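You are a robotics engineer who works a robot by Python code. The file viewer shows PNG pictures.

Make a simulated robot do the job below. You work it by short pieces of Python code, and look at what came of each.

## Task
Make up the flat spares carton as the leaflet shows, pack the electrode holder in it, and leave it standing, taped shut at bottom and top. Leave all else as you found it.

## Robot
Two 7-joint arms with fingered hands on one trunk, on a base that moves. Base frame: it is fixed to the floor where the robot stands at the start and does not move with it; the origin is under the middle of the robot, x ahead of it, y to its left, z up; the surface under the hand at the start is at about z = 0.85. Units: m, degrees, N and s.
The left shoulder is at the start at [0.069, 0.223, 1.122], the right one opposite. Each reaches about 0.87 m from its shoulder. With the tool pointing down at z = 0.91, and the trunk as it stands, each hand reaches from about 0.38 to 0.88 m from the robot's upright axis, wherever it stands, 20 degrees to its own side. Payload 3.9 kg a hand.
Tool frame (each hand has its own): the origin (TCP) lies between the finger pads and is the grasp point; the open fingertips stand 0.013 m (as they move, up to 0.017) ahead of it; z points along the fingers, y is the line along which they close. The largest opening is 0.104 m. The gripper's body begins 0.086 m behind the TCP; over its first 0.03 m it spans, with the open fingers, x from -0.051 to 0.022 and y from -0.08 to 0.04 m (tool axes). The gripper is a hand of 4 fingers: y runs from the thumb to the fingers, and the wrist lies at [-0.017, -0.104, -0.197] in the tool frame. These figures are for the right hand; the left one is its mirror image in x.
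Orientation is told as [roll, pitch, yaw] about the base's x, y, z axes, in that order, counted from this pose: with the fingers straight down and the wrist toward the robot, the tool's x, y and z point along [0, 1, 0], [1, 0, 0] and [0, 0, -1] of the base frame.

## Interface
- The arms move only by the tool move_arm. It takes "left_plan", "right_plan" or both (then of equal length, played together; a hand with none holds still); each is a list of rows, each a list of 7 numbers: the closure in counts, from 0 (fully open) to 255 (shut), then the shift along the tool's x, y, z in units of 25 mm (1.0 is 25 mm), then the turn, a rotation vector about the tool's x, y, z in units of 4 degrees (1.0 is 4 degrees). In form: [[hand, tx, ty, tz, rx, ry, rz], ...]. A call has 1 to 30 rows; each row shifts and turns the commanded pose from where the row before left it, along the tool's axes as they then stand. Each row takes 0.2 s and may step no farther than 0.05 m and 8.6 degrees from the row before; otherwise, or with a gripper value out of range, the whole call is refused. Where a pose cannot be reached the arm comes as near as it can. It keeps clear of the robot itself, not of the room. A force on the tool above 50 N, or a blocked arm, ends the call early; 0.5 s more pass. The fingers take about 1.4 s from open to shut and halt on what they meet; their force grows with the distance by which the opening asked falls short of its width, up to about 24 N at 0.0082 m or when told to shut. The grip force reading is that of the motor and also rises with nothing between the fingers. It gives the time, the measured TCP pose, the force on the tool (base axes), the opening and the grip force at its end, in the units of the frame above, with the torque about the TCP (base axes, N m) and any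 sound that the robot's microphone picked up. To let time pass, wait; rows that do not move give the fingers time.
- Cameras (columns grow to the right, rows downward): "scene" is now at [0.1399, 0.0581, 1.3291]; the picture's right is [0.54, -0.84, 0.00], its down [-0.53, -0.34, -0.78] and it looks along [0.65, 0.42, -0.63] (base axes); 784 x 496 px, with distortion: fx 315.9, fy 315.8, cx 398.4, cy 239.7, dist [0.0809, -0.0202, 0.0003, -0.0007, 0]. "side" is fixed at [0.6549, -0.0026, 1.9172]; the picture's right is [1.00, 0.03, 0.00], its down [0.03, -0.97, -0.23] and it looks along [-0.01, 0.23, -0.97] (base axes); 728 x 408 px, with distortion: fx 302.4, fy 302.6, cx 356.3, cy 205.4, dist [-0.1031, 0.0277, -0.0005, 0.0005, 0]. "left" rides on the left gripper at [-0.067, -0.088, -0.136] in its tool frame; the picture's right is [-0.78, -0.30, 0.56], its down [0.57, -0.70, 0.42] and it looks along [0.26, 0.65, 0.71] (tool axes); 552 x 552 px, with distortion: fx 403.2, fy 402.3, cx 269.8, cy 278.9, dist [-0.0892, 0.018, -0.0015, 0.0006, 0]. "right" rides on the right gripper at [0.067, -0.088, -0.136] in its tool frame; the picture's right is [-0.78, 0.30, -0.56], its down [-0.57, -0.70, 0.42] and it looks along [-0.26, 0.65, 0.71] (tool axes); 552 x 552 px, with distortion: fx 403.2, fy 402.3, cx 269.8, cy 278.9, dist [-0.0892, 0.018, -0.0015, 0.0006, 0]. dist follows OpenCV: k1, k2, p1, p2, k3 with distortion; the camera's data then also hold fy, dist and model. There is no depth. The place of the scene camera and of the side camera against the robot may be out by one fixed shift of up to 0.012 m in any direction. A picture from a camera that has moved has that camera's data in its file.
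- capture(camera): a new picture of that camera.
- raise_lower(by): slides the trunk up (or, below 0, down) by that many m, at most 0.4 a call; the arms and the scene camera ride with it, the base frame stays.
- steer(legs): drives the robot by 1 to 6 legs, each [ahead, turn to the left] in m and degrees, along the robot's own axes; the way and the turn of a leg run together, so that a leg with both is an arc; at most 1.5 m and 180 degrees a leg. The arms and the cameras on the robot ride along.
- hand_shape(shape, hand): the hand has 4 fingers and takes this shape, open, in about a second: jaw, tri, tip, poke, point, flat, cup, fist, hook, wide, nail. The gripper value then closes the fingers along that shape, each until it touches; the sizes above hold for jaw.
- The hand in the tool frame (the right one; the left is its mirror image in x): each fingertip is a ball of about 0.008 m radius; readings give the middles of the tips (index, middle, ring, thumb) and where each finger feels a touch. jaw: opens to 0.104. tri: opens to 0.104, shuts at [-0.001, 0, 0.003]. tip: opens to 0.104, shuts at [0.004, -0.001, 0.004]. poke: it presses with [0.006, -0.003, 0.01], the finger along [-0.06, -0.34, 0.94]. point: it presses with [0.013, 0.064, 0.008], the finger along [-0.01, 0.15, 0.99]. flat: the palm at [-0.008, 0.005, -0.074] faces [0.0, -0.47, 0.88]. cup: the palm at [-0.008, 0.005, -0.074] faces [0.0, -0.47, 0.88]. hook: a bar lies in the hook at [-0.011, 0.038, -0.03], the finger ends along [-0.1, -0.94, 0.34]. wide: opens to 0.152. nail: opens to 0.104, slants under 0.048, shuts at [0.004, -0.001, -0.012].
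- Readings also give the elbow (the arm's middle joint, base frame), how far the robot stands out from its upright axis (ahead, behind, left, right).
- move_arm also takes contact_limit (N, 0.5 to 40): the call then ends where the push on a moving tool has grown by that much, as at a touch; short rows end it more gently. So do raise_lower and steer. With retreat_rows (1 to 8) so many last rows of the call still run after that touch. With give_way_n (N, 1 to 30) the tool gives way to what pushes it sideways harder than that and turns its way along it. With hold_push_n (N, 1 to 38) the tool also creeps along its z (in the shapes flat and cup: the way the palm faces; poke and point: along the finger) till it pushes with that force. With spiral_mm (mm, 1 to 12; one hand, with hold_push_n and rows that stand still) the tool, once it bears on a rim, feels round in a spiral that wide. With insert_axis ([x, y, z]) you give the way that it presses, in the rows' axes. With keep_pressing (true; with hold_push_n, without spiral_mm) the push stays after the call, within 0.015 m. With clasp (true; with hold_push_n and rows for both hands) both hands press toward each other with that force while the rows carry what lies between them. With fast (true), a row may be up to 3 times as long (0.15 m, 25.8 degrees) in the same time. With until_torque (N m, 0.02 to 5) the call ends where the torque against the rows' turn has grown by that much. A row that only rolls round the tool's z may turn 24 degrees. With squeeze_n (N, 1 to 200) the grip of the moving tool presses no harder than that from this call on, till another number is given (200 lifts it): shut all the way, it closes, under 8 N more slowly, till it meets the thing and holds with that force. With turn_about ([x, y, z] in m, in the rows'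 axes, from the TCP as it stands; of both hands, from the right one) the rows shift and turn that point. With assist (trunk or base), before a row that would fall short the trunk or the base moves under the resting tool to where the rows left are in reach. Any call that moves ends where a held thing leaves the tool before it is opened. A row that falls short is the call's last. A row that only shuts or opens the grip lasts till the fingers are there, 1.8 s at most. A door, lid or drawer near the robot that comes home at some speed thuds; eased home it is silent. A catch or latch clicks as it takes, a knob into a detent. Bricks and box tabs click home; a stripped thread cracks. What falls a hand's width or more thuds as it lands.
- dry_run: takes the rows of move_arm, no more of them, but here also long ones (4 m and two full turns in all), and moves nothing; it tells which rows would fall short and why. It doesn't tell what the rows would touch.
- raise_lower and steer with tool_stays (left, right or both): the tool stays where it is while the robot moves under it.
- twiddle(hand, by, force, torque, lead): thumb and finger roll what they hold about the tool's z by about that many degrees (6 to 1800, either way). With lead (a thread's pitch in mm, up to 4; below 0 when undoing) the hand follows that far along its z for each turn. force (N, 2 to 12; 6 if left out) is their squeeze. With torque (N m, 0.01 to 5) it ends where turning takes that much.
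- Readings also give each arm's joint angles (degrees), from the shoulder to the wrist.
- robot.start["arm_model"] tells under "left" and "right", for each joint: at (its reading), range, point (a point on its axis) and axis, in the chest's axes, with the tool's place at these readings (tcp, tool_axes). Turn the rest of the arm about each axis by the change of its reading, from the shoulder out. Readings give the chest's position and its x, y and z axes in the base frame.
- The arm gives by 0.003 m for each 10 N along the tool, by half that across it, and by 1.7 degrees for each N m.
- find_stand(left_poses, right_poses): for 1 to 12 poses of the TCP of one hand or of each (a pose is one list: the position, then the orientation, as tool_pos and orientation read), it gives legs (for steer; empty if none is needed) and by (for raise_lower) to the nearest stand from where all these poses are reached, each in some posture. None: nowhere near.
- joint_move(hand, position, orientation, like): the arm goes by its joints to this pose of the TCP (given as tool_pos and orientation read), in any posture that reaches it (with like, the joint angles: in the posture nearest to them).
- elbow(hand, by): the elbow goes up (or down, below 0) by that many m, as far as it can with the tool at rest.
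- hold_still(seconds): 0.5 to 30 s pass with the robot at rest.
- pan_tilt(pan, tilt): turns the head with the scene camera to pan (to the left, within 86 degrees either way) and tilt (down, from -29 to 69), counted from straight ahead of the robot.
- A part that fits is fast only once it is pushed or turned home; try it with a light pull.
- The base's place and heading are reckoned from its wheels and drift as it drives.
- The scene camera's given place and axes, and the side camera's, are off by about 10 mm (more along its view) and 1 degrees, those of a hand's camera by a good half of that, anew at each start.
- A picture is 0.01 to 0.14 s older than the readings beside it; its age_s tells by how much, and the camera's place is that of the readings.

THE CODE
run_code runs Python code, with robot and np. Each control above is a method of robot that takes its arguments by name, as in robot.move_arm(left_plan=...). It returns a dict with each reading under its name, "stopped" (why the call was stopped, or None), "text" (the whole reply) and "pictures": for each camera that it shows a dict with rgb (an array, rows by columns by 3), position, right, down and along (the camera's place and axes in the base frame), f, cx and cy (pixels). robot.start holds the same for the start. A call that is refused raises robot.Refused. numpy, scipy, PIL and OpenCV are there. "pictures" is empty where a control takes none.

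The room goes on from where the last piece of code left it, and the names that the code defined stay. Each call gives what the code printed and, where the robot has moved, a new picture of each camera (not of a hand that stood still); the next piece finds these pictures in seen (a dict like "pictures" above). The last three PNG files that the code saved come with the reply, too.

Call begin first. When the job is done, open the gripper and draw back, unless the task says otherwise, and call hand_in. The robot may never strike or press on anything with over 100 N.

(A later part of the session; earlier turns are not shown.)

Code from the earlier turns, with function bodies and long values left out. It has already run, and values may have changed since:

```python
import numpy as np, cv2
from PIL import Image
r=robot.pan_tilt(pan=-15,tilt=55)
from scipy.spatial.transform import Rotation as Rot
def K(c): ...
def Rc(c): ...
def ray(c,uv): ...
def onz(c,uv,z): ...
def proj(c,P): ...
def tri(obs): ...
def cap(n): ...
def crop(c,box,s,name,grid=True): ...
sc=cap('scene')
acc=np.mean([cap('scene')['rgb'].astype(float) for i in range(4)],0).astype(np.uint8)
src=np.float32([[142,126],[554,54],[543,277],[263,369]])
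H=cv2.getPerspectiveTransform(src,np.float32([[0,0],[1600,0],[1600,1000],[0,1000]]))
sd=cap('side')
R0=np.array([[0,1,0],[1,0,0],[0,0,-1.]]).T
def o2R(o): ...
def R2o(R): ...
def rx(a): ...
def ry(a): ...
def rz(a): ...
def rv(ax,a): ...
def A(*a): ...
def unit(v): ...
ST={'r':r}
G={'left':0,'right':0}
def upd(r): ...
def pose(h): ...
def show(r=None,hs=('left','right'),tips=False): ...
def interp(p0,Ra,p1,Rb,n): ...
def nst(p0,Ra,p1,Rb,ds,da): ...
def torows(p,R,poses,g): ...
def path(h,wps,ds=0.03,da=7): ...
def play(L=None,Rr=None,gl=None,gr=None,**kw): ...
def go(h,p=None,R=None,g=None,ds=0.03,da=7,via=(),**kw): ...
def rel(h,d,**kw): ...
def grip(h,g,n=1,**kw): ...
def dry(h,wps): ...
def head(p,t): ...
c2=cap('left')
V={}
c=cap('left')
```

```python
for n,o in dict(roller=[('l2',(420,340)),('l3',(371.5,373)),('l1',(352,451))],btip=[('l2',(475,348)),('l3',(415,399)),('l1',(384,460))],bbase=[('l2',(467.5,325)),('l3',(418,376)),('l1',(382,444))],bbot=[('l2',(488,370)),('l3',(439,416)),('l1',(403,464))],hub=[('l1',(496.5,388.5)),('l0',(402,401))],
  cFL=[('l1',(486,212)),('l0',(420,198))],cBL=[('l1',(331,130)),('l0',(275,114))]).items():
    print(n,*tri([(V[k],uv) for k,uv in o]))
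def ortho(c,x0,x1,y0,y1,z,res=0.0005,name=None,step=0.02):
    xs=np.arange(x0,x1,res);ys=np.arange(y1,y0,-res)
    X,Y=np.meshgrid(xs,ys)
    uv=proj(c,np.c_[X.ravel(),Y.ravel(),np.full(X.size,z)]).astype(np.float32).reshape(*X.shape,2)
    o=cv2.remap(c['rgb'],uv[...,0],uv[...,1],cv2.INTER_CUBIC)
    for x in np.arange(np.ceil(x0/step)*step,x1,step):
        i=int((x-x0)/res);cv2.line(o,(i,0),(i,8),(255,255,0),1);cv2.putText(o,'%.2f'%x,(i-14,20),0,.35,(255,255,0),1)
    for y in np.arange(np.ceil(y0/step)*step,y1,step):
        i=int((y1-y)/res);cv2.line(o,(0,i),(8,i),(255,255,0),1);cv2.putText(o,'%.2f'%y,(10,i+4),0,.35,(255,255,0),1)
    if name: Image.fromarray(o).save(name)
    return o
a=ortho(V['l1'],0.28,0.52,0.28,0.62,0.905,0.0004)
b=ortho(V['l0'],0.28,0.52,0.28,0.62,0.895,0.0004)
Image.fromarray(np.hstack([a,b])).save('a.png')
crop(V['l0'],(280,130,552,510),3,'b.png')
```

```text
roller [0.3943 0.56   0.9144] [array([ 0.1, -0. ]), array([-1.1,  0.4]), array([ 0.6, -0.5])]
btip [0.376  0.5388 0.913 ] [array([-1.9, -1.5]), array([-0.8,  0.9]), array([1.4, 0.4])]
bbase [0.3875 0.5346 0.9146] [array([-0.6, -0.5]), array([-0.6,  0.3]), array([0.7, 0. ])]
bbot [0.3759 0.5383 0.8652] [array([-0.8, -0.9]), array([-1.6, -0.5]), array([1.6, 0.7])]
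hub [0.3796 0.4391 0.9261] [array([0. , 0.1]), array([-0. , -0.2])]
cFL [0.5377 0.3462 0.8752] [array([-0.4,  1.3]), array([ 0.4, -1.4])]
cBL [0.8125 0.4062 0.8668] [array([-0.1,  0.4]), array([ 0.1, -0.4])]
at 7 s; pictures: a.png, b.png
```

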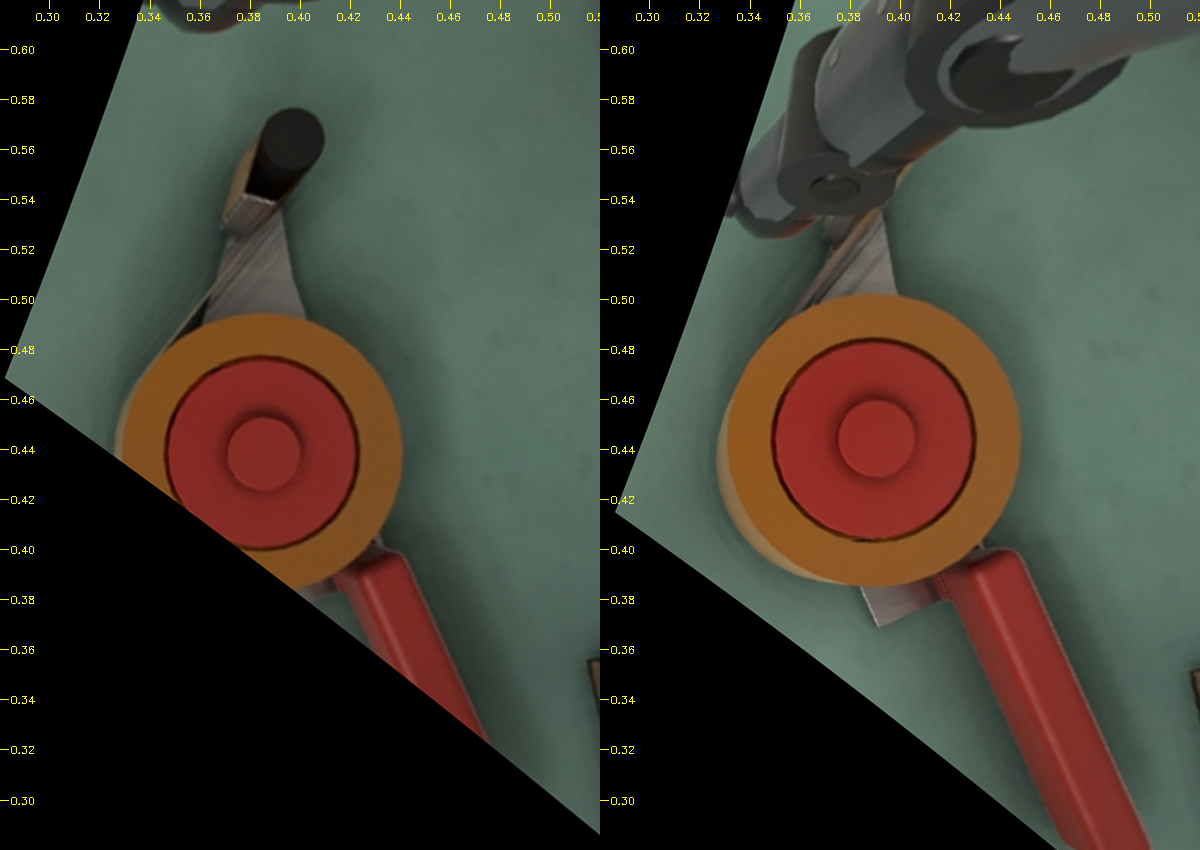

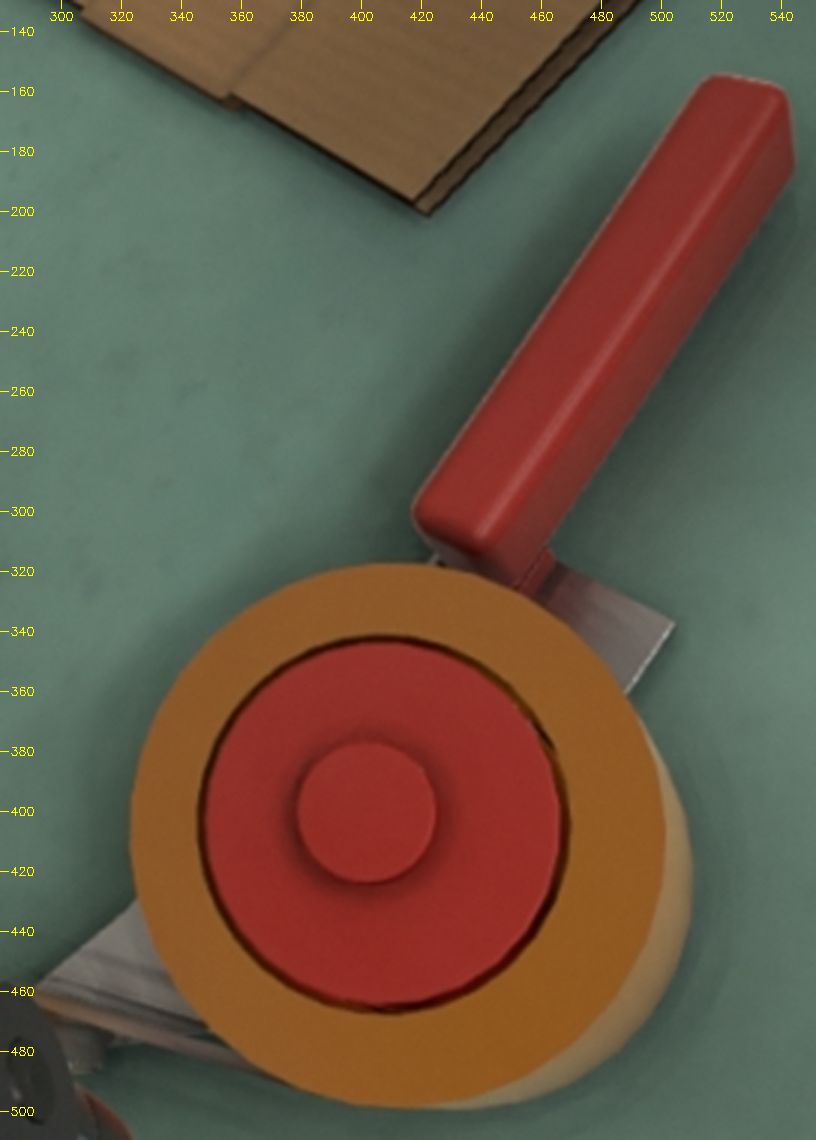

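```python
go('left',[0.42,0.45,1.05],[0,0,0])
upd(robot.raise_lower(by=0.25));show()
ims=[]
for pt in [(-45,45),(0,50),(-80,40)]:
    head(*pt);c=cap('scene');V['sv%d'%len(ims)]=c;ims.append(c['rgb'])
head(20,45)
Image.fromarray(np.vstack(ims)).save('a.png')
```

```text
t 12.6 stopped: None
  left [0.4202, 0.4515, 1.2988] [0.2, 0.2, -0.1] F [0.3, 0.5, 0.7] T [-0.04, -0.03, -0.02] gap 0.104 gf 0.0 jaw q [-13.7, 66.1, 45.6, 130.8, 76.5, -93.8, 19.5]
  right [0.5059, 0.0161, 1.3212] [-0.1, 0.0, 0.0] F [0.7, -0.8, -0.4] T [0.01, 0.0, -0.02] gap 0.1036 gf 0.0 jaw q [92.5, 49.0, -57.5, 103.6, -110.4, 95.0, -109.2]
at 20 s; pictures: scene, right, left, side, a.png
```

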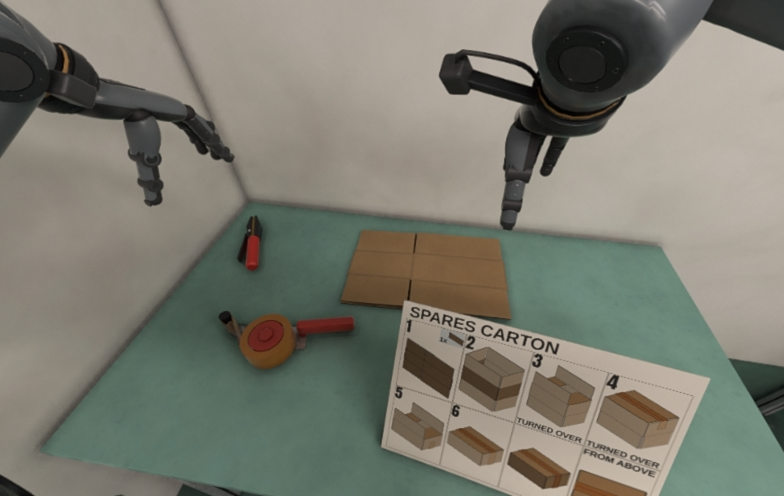

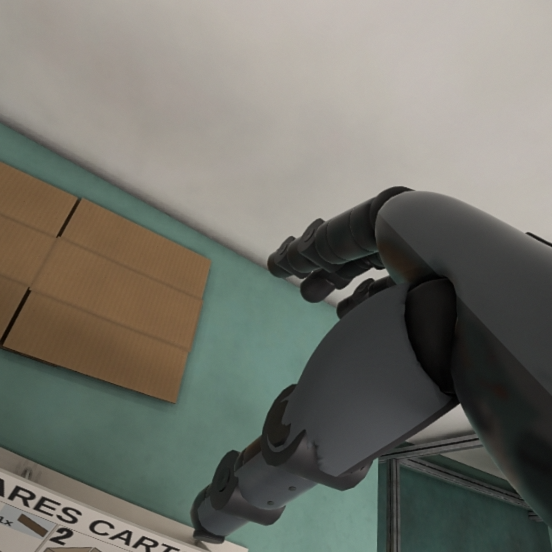

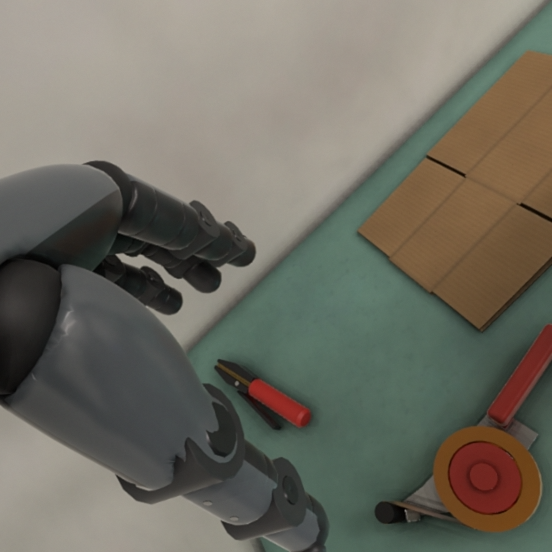

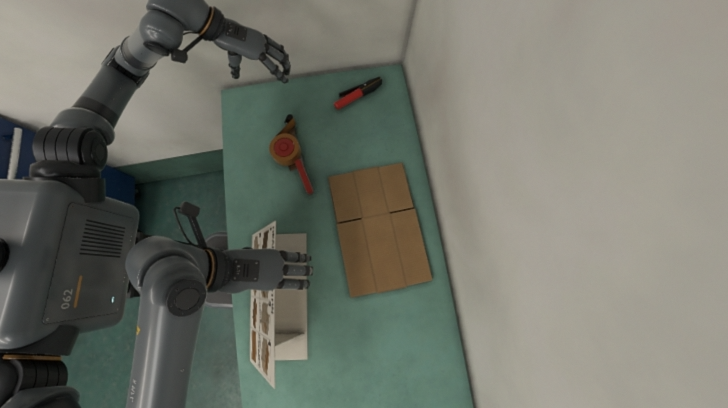

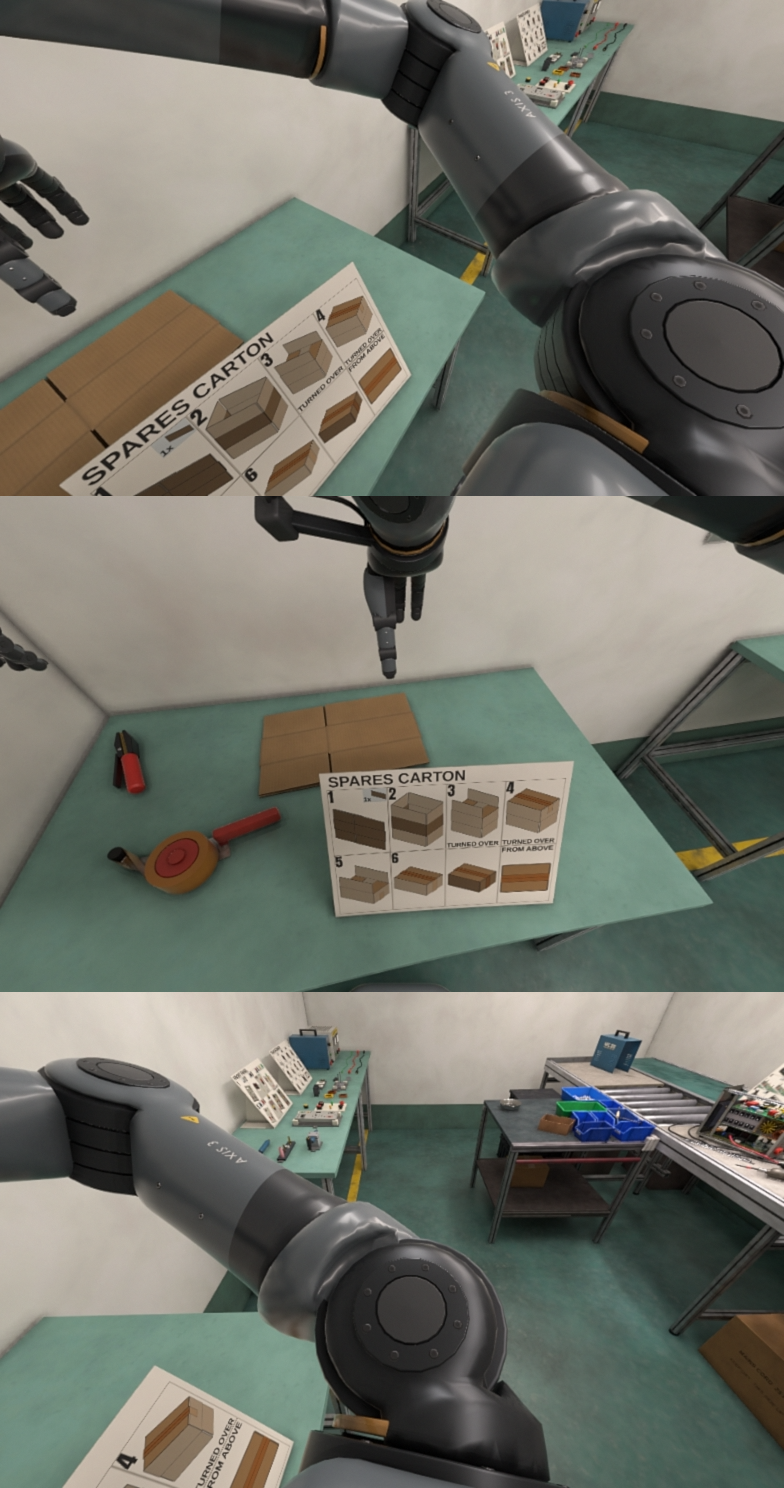

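```python
c=V['sv1']
print('table',onz(c,[[108,714-496],[533,666-496],[713,903-496]],0.85))
print('leaflet bottom',onz(c,[[336,916-496],[554,903-496]],0.85), onz(sc,[[263,369],[543,277]],0.85))
print('top L',*tri([(c,(319,774-496)),(sc,(142,126)),(sd,(275,220))]))
print('top R',*tri([(c,(573,761-496)),(sc,(554,54)),(sd,(274,388))]))
print('base',onz(sd,[[305.5,233],[307,359]],0.855))
AM=robot.start['arm_model']
def fk(h,q,chest=None):
    m=AM[h];T=np.eye(3);t=np.zeros(3);pts=[];axs=[]
    for i in range(7):
        p=np.array(m['point'][i]);a=unit(m['axis'][i])
        pts.append(T@p+t);axs.append(T@a)
        Ri=Rot.from_rotvec(a*np.radians(q[i]-m['at'][i])).as_matrix()
        t=t+T@(p-Ri@p);T=T@Ri
    tcp=T@np.array(m['tcp'])+t;R=T@np.array(m['tool_axes']).T
    if chest is None: chest=(np.array(ST['r']['chest position']),np.array(ST['r']['chest axes']).T)
    cp,cR=chest
    return cp+cR@tcp,cR@R,np.array(pts)@cR.T+cp,np.array(axs)@cR.T
for h in ('left','right'):
    p,R,pts,axs=fk(h,ST['r'][h+'_joint angles']);print(h,p,pose(h)[0],R2o(R));print(pts);print(ST['r'][h+'_elbow']); print('wrist in tool',(pts[5:]-p)@R)
print(ST['r']['text'])
```

```text
table [[ 0.8225  0.8558  0.85  ]
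 [ 1.0619 -0.4729  0.85  ]
 [ 0.3173 -0.6096  0.85  ]]
leaflet bottom [[ 0.2821  0.1214  0.85  ]
 [ 0.3082 -0.3073  0.85  ]] [[ 0.2831  0.1242  0.85  ]
 [ 0.3106 -0.3069  0.85  ]]
top L [0.4325 0.1345 1.1195] [array([-2.4, -0.7]), array([-3.8,  1.4]), array([0.3, 2.5])]
top R [ 0.4572 -0.2854  1.1204] [array([-2.2,  0.3]), array([-2.5,  0.2]), array([-1. ,  2.2])]
base [[ 0.4705  0.1454  0.855 ]
 [ 0.499  -0.2754  0.855 ]]
left [0.4198 0.4507 1.2997] [0.4208 0.4502 1.2993] [0.1626 0.1224 0.019 ]
[[0.07   0.1535 1.3701]
 [0.0652 0.2228 1.3706]
 [0.0518 0.3017 1.337 ]
 [0.0445 0.4958 1.2729]
 [0.1343 0.4865 1.3409]
 [0.3157 0.4669 1.4966]
 [0.3487 0.4671 1.4526]]
[0.0445, 0.4961, 1.275]
wrist in tool [[ 0.0168 -0.1045 -0.1966]
 [ 0.0168 -0.0714 -0.1527]]
right [0.5053 0.0153 1.322 ] [0.5058 0.0156 1.3226] [-0.0607  0.0496  0.0066]
[[ 0.07   -0.1536  1.3701]
 [ 0.0906 -0.2168  1.3905]
 [ 0.1642 -0.2595  1.4072]
 [ 0.3486 -0.3339  1.4554]
 [ 0.3989 -0.2396  1.4921]
 [ 0.401  -0.0012  1.5187]
 [ 0.4341 -0.0013  1.4747]]
[0.3506, -0.3331, 1.4558]
wrist in tool [[-0.0168 -0.1045 -0.1965]
 [-0.0168 -0.0713 -0.1526]]
time_s: 20.3
left_tool_pos: [0.4208, 0.4502, 1.2993]
left_orientation: [0.2, 0.2, -0.1]
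left_wrist_force: [-1.2, 0.4, 0.8]
left_torque: [0.01, -0.05, 0.03]
left_finger_gap: 0.104
left_gripper_force: 0.0
left_shape: jaw
left_fingertips: [[-0.0123, 0.0594, 0.0024], [0.0102, 0.0604, 0.0037], [0.0353, 0.0599, 0.0002], [0.0004, -0.0601, 0.0005]]
left_joint angles: [-13.6, 66.1, 45.6, 130.8, 76.6, -93.9, 19.5]
left_elbow: [0.0445, 0.4961, 1.275]
right_tool_pos: [0.5058, 0.0156, 1.3226]
right_orientation: [-0.1, 0.0, 0.0]
right_wrist_force: [-0.2, 0.5, 0.3]
right_torque: [-0.02, -0.02, 0.0]
right_finger_gap: 0.1036
right_gripper_force: 0.0
right_shape: jaw
right_fingertips: [[0.0123, 0.0583, 0.0034], [-0.0111, 0.06, 0.0037], [-0.0349, 0.06, 0.0], [0.0004, -0.06, 0.0011]]
right_joint angles: [92.5, 49.0, -57.5, 103.6, -110.4, 95.0, -109.2]
right_elbow: [0.3506, -0.3331, 1.4558]
trunk travel left (down, up): [-0.825, 0.115]
robot x, y, heading: [-0.0031, 0.0009, -0.1]
stands out: [0.583, 0.235, 0.566, 0.4]
chest position: [0.0002, 0.0001, 1.37]
chest axes: [[1.0, 0.0, -0.0001], [0.0, 1.0, -0.0001], [0.0001, 0.0001, 1.0]]
head pan, tilt: [20.0, 45.0]
at 20 s; pictures: none, as the robot has not moved
```

```python
print(dry('right',[([0.47,-0.075,1.22],[0,20,3.5])]))
go('right',[0.47,-0.075,1.22],[0,20,3.5]);show(hs=['right']);print(ST['r']['right_elbow'])
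V['r1']=cap('right')
head(-10,50)
```

```text
every row is in reach
right fingertips at the last pose, as now bent (base frame): [[0.523, -0.059, 1.196], [0.525, -0.082, 1.195], [0.528, -0.106, 1.199], [0.412, -0.078, 1.239]]
t 21.9 stopped: None
  right [0.4699, -0.0765, 1.2209] [0.0, 19.8, 3.7] F [-0.9, 0.2, -0.7] T [-0.03, 0.02, 0.01] gap 0.1036 gf 0.1 jaw q [75.8, 62.4, -58.1, 108.7, -99.0, 89.5, -122.2]
   > right joints allow a turn about the tool's z of: [320.0, -40.0]
[0.3063, -0.4081, 1.4028]
at 23 s; pictures: scene, right, side
```

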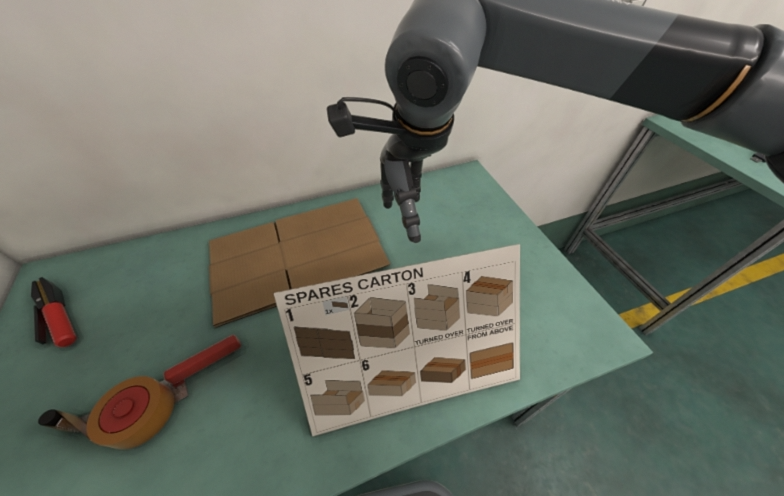

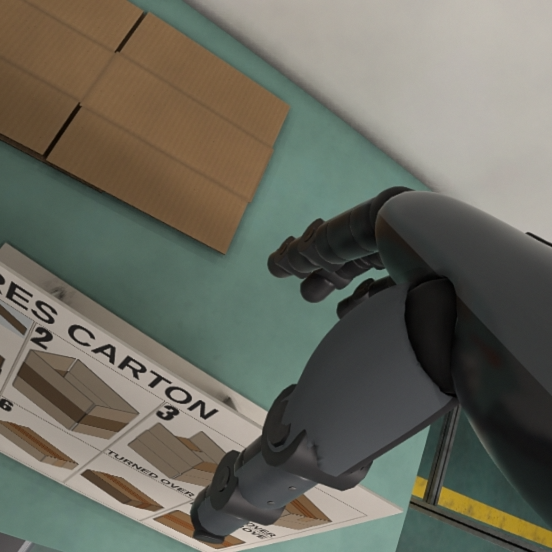

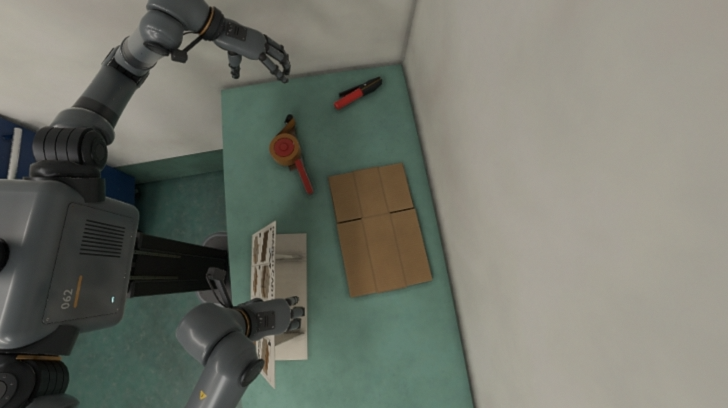

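```python
c=seen['scene'];V['sv3']=c
print(*tri([(V['r1'],(404,511)),(c,(520,245)),(sd,(274,388)),(sc,(554,54))]))
print(onz(V['r1'],[[404,511],[0,260],[150,351]],1.12))
print(onz(V['r1'],[[0,259],[150,351]],1.115))
print(onz(V['r0'],[[0,372],[200,468],[370,552]],1.12))
print('carton',*tri([(V['r1'],(227,253)),(V['r0'],(266,356))]),*tri([(V['r1'],(290,105)),(V['r0'],(288,183))]))
crop(V['r1'],(0,200,300,500),3,'a.png')
```

```text
[ 0.4577 -0.2857  1.118 ] [array([1.7, 3.6]), array([-2.5, -0.2]), array([-0.6,  2.1]), array([-3.3,  2.3])]
[[ 0.4591 -0.2804  1.12  ]
 [ 0.4409  0.0564  1.12  ]
 [ 0.4498 -0.0434  1.12  ]]
[[ 0.4416  0.0581  1.115 ]
 [ 0.4502 -0.044   1.115 ]]
[[ 0.4352  0.0928  1.12  ]
 [ 0.4379  0.0477  1.12  ]
 [ 0.4383 -0.0057  1.12  ]]
carton [ 0.6428 -0.0809  0.8511] [array([-0., -0.]), array([0., 0.])] [ 0.9176 -0.0154  0.8527] [array([0. , 0.2]), array([-0. , -0.2])]
at 23 s; pictures: a.png
```

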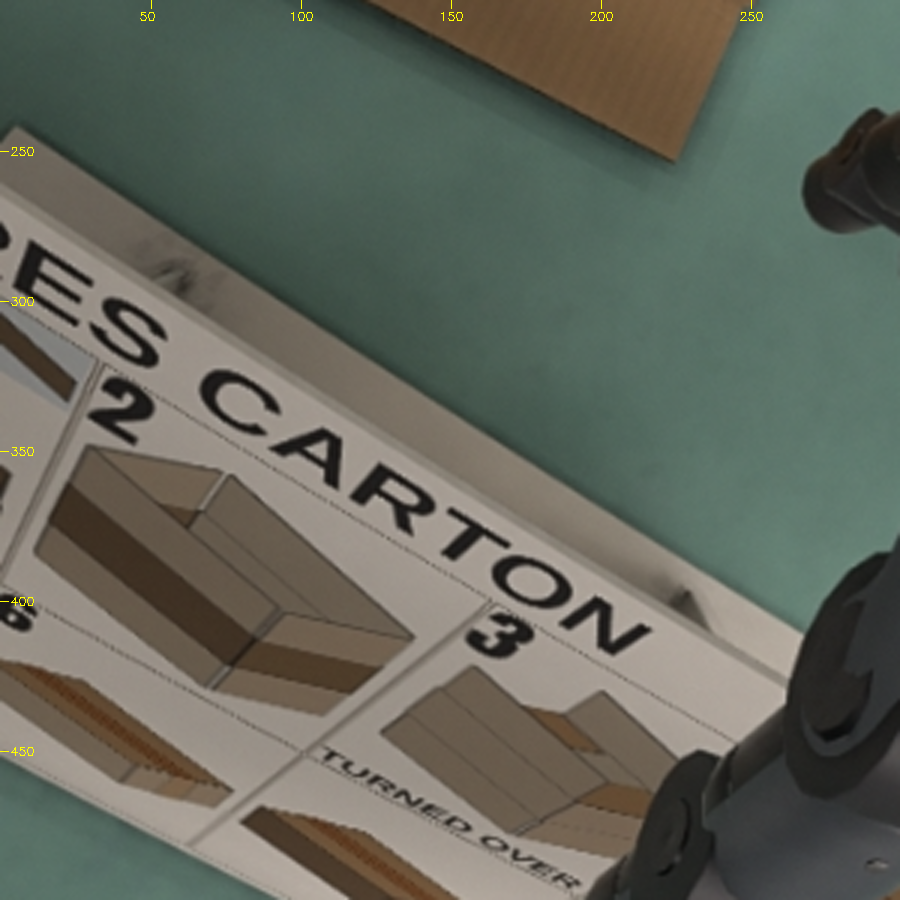

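```python
go('right',[0.458,-0.070,1.14],[0,25,3.5],g=90)
go('right',[0.437,-0.071,1.097],[0,25,3.5],g=90,contact_limit=4);show(hs=['right'])
grip('right',255,squeeze_n=12);show(hs=['right'],tips=True)
r=upd(robot.hold_still(seconds=1));show(hs=['right'])
```

```text
t 26.8 stopped: None
  right [0.4367, -0.069, 1.0953] [0.0, 25.5, 3.7] F [-0.2, 0.1, 0.5] T [0.0, 0.01, -0.02] gap 0.0665 gf 0.0 jaw q [65.9, 58.2, -66.4, 110.3, -107.4, 81.5, -118.1]
   > right joints allow a turn about the tool's z of: [320.0, -40.0]
t 29.9 stopped: None
  right [0.4369, -0.069, 1.0953] [0.0, 25.5, 3.8] F [0.8, 0.3, -0.8] T [0.03, -0.02, 0.06] gap 0.0008 gf 12.3 jaw q [65.9, 58.2, -66.4, 110.3, -107.4, 81.5, -118.2]
    tips [[0.0065, 0.0072, 0.003], [-0.0107, 0.0054, 0.0042], [-0.0298, 0.0083, -0.0007], [0.0003, -0.0085, 0.0023]]
   > left_mean force: [-0.19, -0.02, 0.0]
   > right_mean force: [0.31, -0.04, -0.07]
   > right_touch: [[0.0064, 0.0018, 0.0023], [-0.0106, 0.0008, 0.0037], [-0.03, 0.0003, -0.0008], [0.0001, -0.0017, 0.0027]]
   > right joints allow a turn about the tool's z of: [320.0, -40.0]
t 30.9 stopped: None
  right [0.4369, -0.069, 1.0952] [0.0, 25.5, 3.8] F [1.1, -0.1, -1.1] T [0.02, -0.02, 0.03] gap 0.0005 gf 12.2 jaw q [65.9, 58.3, -66.4, 110.3, -107.4, 81.4, -118.2]
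   > left_mean force: [0.12, 0.07, 0.24]
   > right_mean force: [0.21, -0.29, -0.22]
   > right_touch: [[0.0073, 0.001, 0.0026], [-0.0108, 0.0009, 0.0041], [-0.0309, 0.0011, -0.0011], [-0.0001, -0.0018, 0.0028]]
at 31 s; pictures: scene, right, side
```

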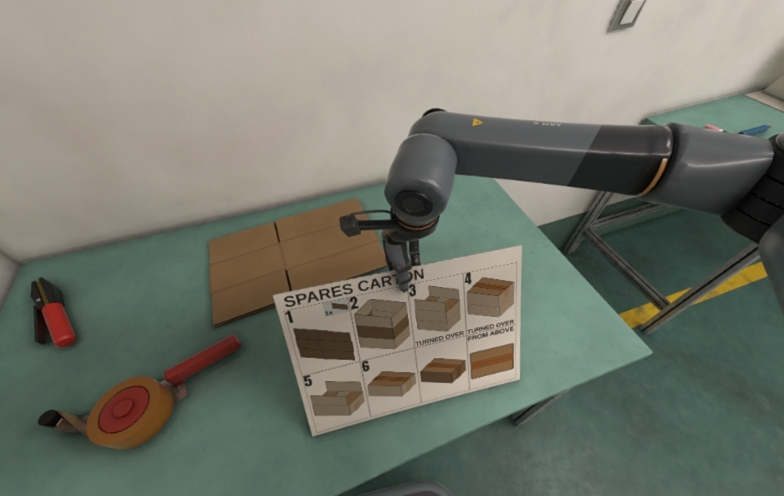

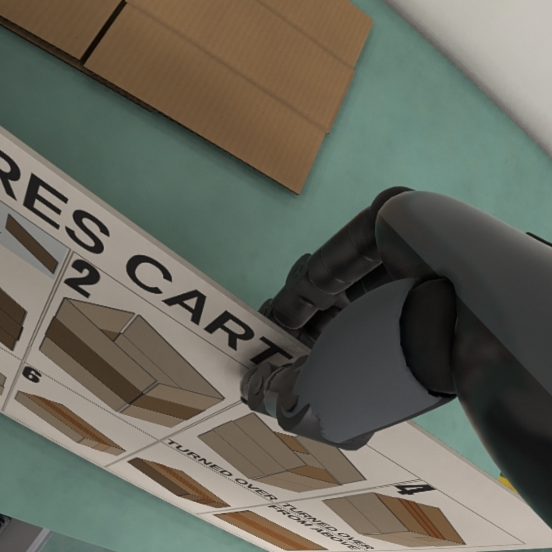

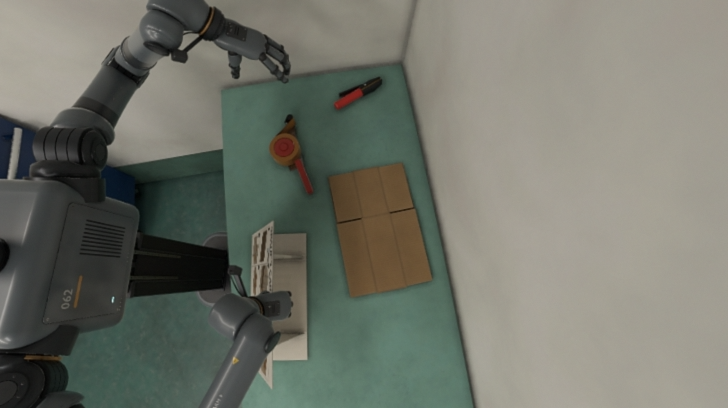

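```python
LEAF=dict(p=pose('right')[0].copy(),R=pose('right')[1].copy(),sd=sd)
grip('right',255,squeeze_n=22)
rel('right',[0,0,0.015],ds=0.005,contact_limit=10)
r=upd(robot.hold_still(seconds=1));show(hs=['right'])
```

```text
t 33.6 stopped: None
  right [0.4367, -0.0689, 1.1113] [0.1, 25.4, 3.8] F [-0.1, -0.6, -2.4] T [0.07, -0.08, 0.02] gap 0.0002 gf 21.9 jaw q [67.0, 59.0, -65.3, 110.9, -105.9, 82.7, -118.3]
   > left_mean force: [-0.06, -0.07, -0.08]
   > right_mean force: [0.15, -0.17, -2.58]
   > right_touch: [[0.0074, 0.0005, 0.003], [-0.011, 0.001, 0.0039], [-0.0303, -0.0003, -0.0001], [-0.0015, -0.0021, 0.0019]]
at 34 s; pictures: scene, right, side
```

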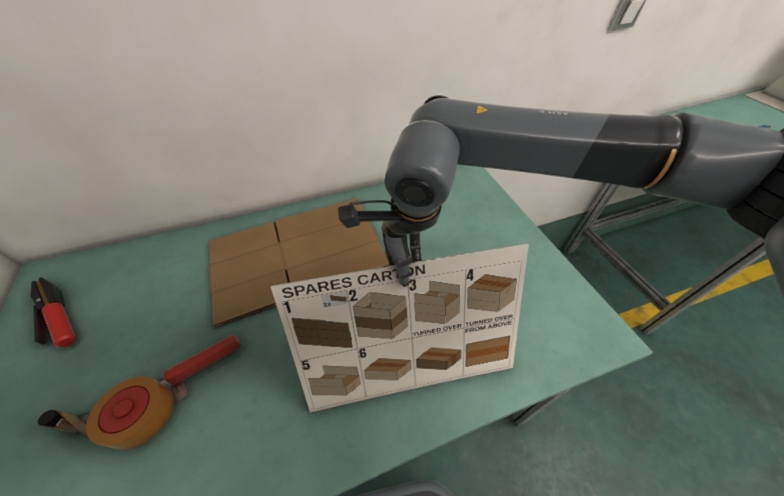

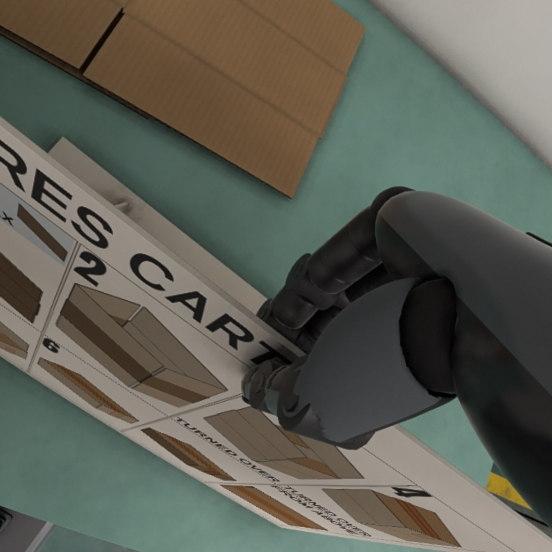

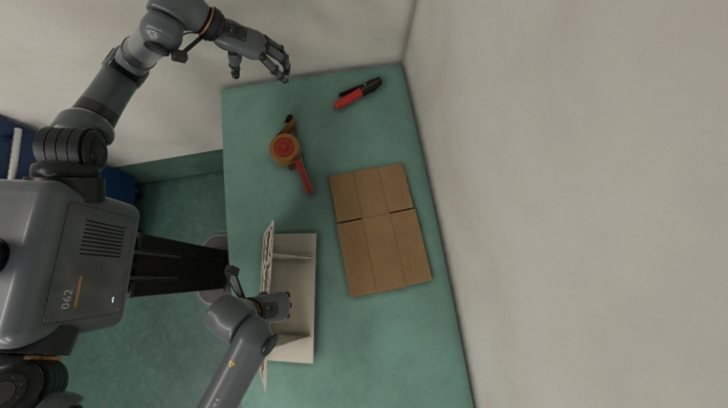

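```python
TH=10.3
def T2B(X,Y,z=None):
    v=rz(TH)@A(X,Y,0 if z is None else z);return v
def B2T(p): return np.array(p,float)@rz(TH)
print(B2T(LEAF['p']))
tgt=T2B(0.55,-0.50,1.155)
print(dry('right',[([0.437,-0.069,1.155],[0,25,3.8]),([0.52,-0.25,1.155],[0,25,-20]),(tgt,[0,25,TH-90])]))
rel('right',[0,0,0.045],ds=0.008)
r=upd(robot.hold_still(seconds=1));show(hs=['right'])
```

```text
[ 0.4175 -0.146   1.0952]
every row is in reach
right fingertips at the last pose, as now bent (base frame): [[0.638, -0.397, 1.149], [0.62, -0.4, 1.148], [0.602, -0.405, 1.152], [0.629, -0.386, 1.156]]
t 36.2 stopped: None
  right [0.4366, -0.0693, 1.1547] [0.1, 25.3, 3.6] F [-1.0, 0.6, -3.0] T [0.03, -0.05, 0.01] gap 0.0002 gf 22.3 jaw q [70.4, 60.4, -62.2, 111.5, -101.2, 86.7, -118.8]
   > left_mean force: [-0.19, 0.11, 0.06]
   > right_mean force: [-0.17, 0.05, -2.68]
   > right_touch: [[0.0084, 0.0013, 0.0038], [-0.011, 0.0005, 0.0052], [-0.029, -0.0031, 0.0001], [0.0003, -0.0029, 0.0019]]
at 36 s; pictures: scene, right, side
```

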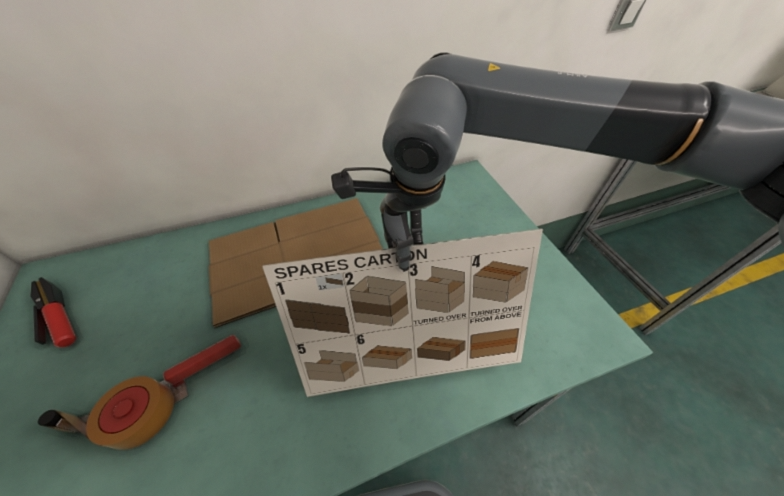

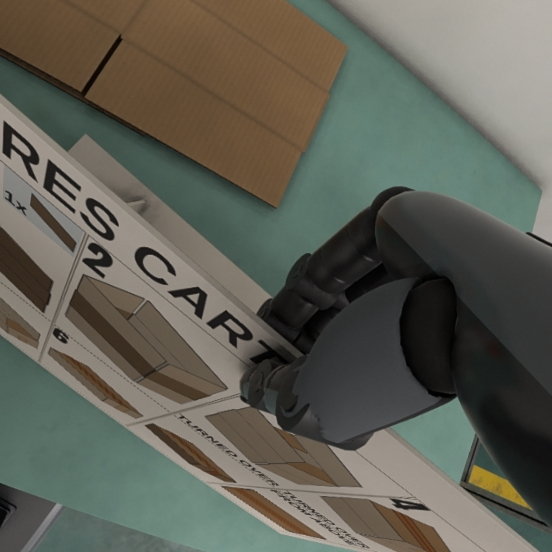

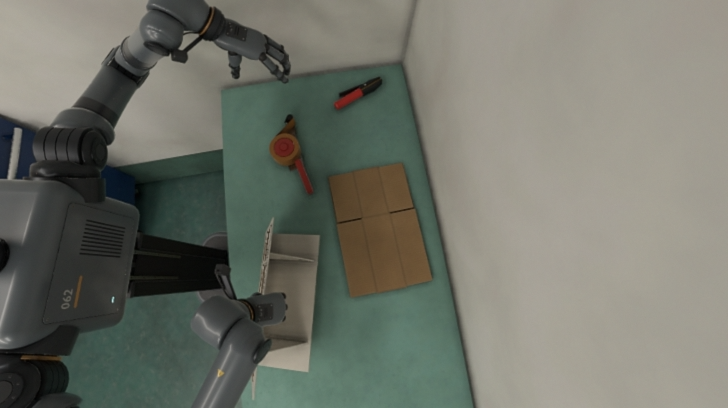

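```python
tgt=T2B(0.56,-0.52,1.155)
go('right',tgt,[0,25,TH-90],via=[([0.52,-0.25,1.155],[0,25,-20])],ds=0.012,da=2.5)
r=upd(robot.hold_still(seconds=1));show(hs=['right'])
rel('right',[0,0,-0.045],ds=0.003,contact_limit=1.5)
r=upd(robot.hold_still(seconds=1));show(hs=['right'])
head(-35,45)
```

```text
t 46.5 stopped: None
  right [0.6466, -0.4111, 1.1568] [0.0, 25.0, -79.4] F [-0.6, 0.7, -2.8] T [-0.03, -0.03, 0.01] gap 0.0002 gf 22.1 jaw q [68.6, 67.3, -61.1, 53.4, -102.6, 89.2, -100.7]
   > left_mean force: [-0.24, -0.11, 0.14]
   > right_mean force: [0.02, 0.05, -2.78]
   > right_touch: [[0.0083, 0.0022, 0.004], [-0.0115, -0.0004, 0.0046], [-0.0291, -0.003, -0.0005], [-0.0011, -0.0031, 0.0018]]
!! right stopped stopped in row 15 (right hand): the force on the tool changed by as much as was asked; the commanded pose now lies on the row's line, as far along as the tool got err 0.0023 0.2
t 51.3 stopped: None
  right [0.6467, -0.413, 1.1129] [0.2, 25.1, -79.2] F [0.8, 0.5, -2.3] T [-0.05, -0.05, 0.03] gap 0.0002 gf 21.6 jaw q [65.1, 65.5, -61.9, 52.4, -102.8, 84.7, -100.2]
   > left_mean force: [-0.26, -0.12, 0.03]
   > right_mean force: [0.3, -0.28, -2.03]
   > right_touch: [[0.0082, 0.0013, 0.0042], [-0.0101, 0.0002, 0.0046], [-0.0286, -0.003, 0.0009], [-0.0018, -0.0031, 0.0021]]
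at 53 s; pictures: scene, right, side
```

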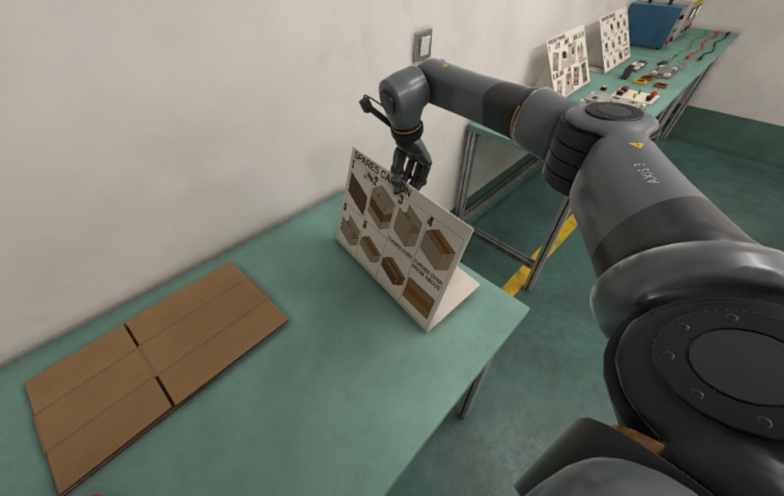

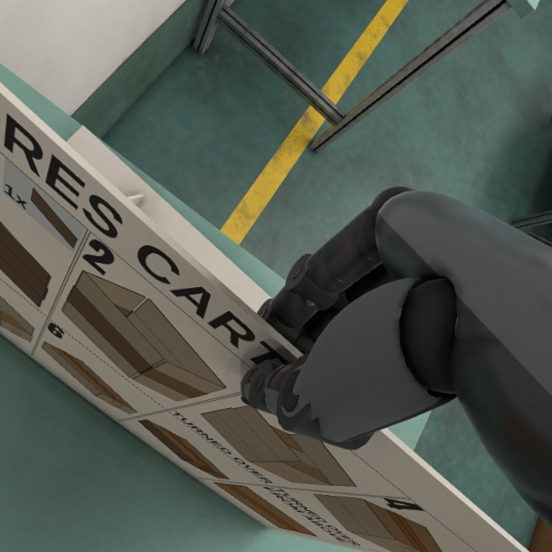

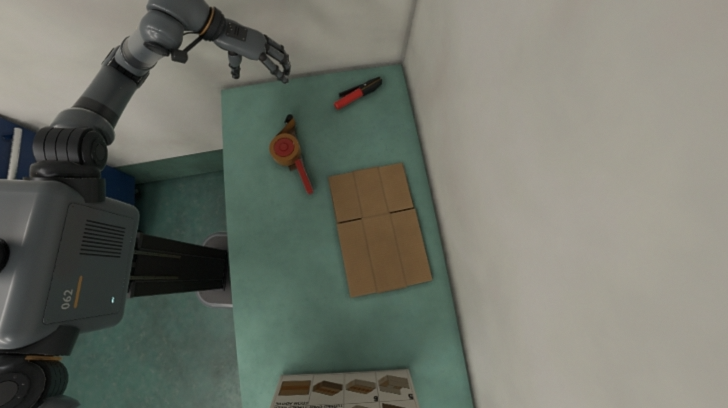

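```python
p=pose('right')[0];d=T2B(0,-1)
go('right',p+d*0.036+A(0,0,-0.0175),None,via=[(p+d*0.018+A(0,0,-0.008),None)],ds=0.004,contact_limit=4)
r=upd(robot.hold_still(seconds=1));show(hs=['right'])
LEAF['p2']=pose('right')[0].copy();LEAF['R2']=pose('right')[1].copy()
grip('right',90,n=2)
p,R=pose('right');go('right',p-R[:,2]*0.08,None,ds=0.015);show(hs=['right'])
```

```text
!! right stopped stopped in row 9 (right hand): the force on the tool changed by as much as was asked; the commanded pose now lies on the row's line, as far along as the tool got err 0.0147 0.2
t 55.9 stopped: None
  right [0.6504, -0.4367, 1.1029] [0.1, 25.1, -79.2] F [-0.8, -1.4, -0.9] T [0.01, -0.04, 0.03] gap 0.0002 gf 21.6 jaw q [64.7, 64.0, -61.9, 46.2, -102.7, 82.8, -105.1]
   > left_mean force: [-0.19, -0.06, -0.15]
   > right_mean force: [-0.87, -0.95, 0.14]
   > right_touch: [[0.0079, 0.0011, 0.0034], [-0.0106, 0.0001, 0.0046], [-0.0286, -0.0013, -0.0011], [-0.001, -0.0025, 0.0019]]
t 59.5 stopped: None
  right [0.658, -0.4684, 1.1743] [0.0, 25.2, -79.3] F [0.2, -0.9, -0.3] T [-0.03, -0.03, -0.01] gap 0.067 gf 0.1 jaw q [72.1, 64.5, -61.5, 37.9, -103.3, 88.6, -112.9]
   > right joints allow a turn about the tool's z of: [20.0, -50.0]
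at 60 s; pictures: scene, right, side
```

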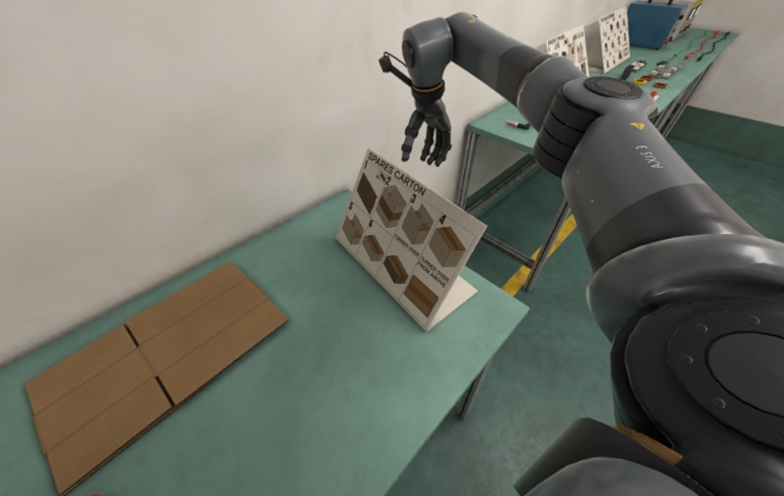

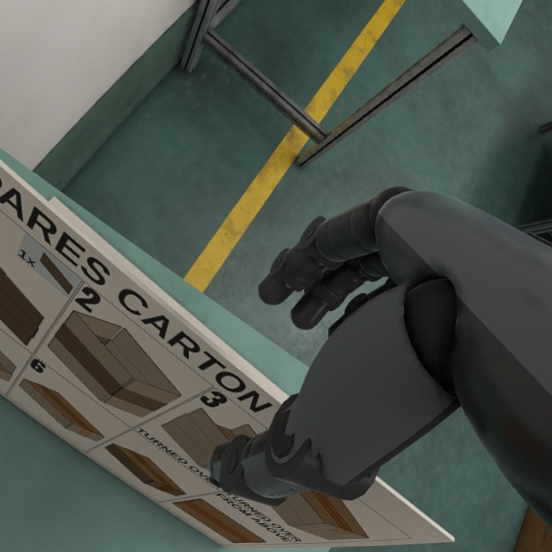

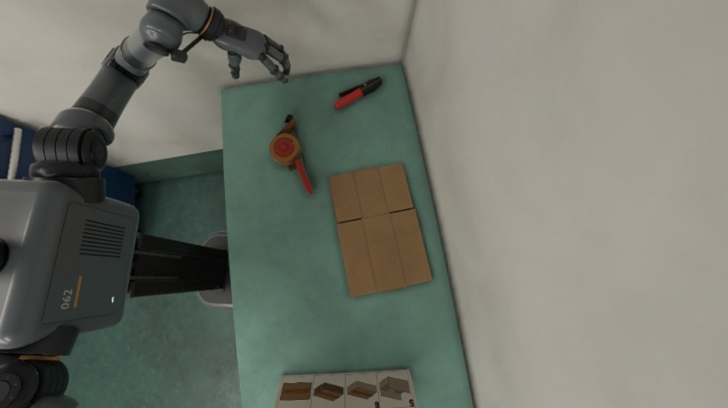

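```python
go('right',[0.50,-0.12,1.25],[0,0,0],via=[([0.62,-0.42,1.25],[0,20,-70])],g=0)
go('right',[0.52,0.05,1.30],[0,0,80])
show(hs=['right']);print(ST['r']['right_elbow'])
head(-5,30)
ims=[];TIPS={}
def shape(h,s): G[h]=0; return upd(robot.hand_shape(shape=s,hand=h))
for s in ['jaw','flat','hook','point']:
    shape('right',s)
    row=[]
    for g in (0,128,255):
        r=grip('right',g,squeeze_n=10);TIPS[s,g]=np.array(r['right_fingertips']);print(s,g,r['right_finger_gap'],r['right_fingertips'])
        c=cap('scene');row.append(c['rgb'][60:380,230:590])
    ims.append(np.hstack(row))
Image.fromarray(np.vstack(ims)).save('a.png')
```

```text
!! right stopped None err 0.0630 28.3
t 65.3 stopped: None
  right [0.5119, -0.0096, 1.2812] [-0.4, 0.0, 51.7] F [-0.5, 0.0, -0.6] T [0.04, -0.01, -0.01] gap 0.0935 gf 0.1 jaw q [76.8, 60.7, -54.2, 102.8, -89.1, 66.6, -172.5]
   > right hand out of reach, approached as far as the arm can: row 8 (row 8: joint 7 at its end (1 is at the shoulder); short by 0.004 m and 2.0 degrees)
   > right joints allow a turn about the tool's z of: [360.0, 0.0]
[0.313, -0.4013, 1.4004]
jaw 0 0.0935 [[0.0124, 0.059, 0.0012], [-0.0111, 0.06, 0.0041], [-0.0349, 0.0592, 0.0014], [0.0003, -0.0607, 0.0006]]
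jaw 128 0.0501 [[0.0104, 0.0335, 0.0032], [-0.0113, 0.0353, 0.0039], [-0.0335, 0.0357, 0.0009], [-0.0002, -0.0323, 0.0039]]
jaw 255 0.0 [[0.0071, 0.0058, 0.004], [-0.0113, 0.0038, 0.003], [-0.0298, 0.0038, 0.0005], [0.0003, -0.0072, 0.0025]]
flat 0 0.0961 [[0.0165, 0.0952, -0.0239], [-0.0117, 0.1057, -0.019], [-0.0389, 0.0982, -0.0249], [0.0411, 0.0558, -0.0468]]
flat 128 0.0961 [[0.0165, 0.0952, -0.0239], [-0.0117, 0.1057, -0.019], [-0.0387, 0.0972, -0.0244], [0.0411, 0.0558, -0.0468]]
flat 255 0.0961 [[0.0165, 0.0952, -0.0239], [-0.0117, 0.1057, -0.019], [-0.0387, 0.0972, -0.0244], [0.0411, 0.0558, -0.0468]]
hook 0 0.0399 [[0.01, 0.0334, -0.0167], [-0.0107, 0.0385, -0.0102], [-0.0322, 0.0326, -0.0144], [0.0496, 0.0485, -0.041]]
hook 128 0.0202 [[0.0089, 0.0121, -0.0324], [-0.0106, 0.0141, -0.0272], [-0.0308, 0.0091, -0.032], [0.0477, 0.0483, -0.0418]]
hook 255 0.0028 [[0.0088, 0.0038, -0.051], [-0.0111, 0.0042, -0.048], [-0.0301, -0.0001, -0.0522], [0.0391, 0.0521, -0.0436]]
point 0 0.0962 [[0.0133, 0.063, 0.0003], [-0.0113, -0.0074, -0.0561], [-0.0307, -0.0096, -0.0613], [0.0188, 0.0293, -0.0246]]
point 128 0.0962 [[0.0133, 0.063, 0.0003], [-0.0113, -0.0074, -0.0561], [-0.0301, -0.0093, -0.0616], [0.0191, 0.0304, -0.0259]]
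point 255 0.0962 [[0.0133, 0.063, 0.0003], [-0.0113, -0.0074, -0.0561], [-0.0301, -0.0093, -0.0616], [0.0191, 0.0304, -0.0259]]
at 101 s; pictures: scene, right, side, a.png
```

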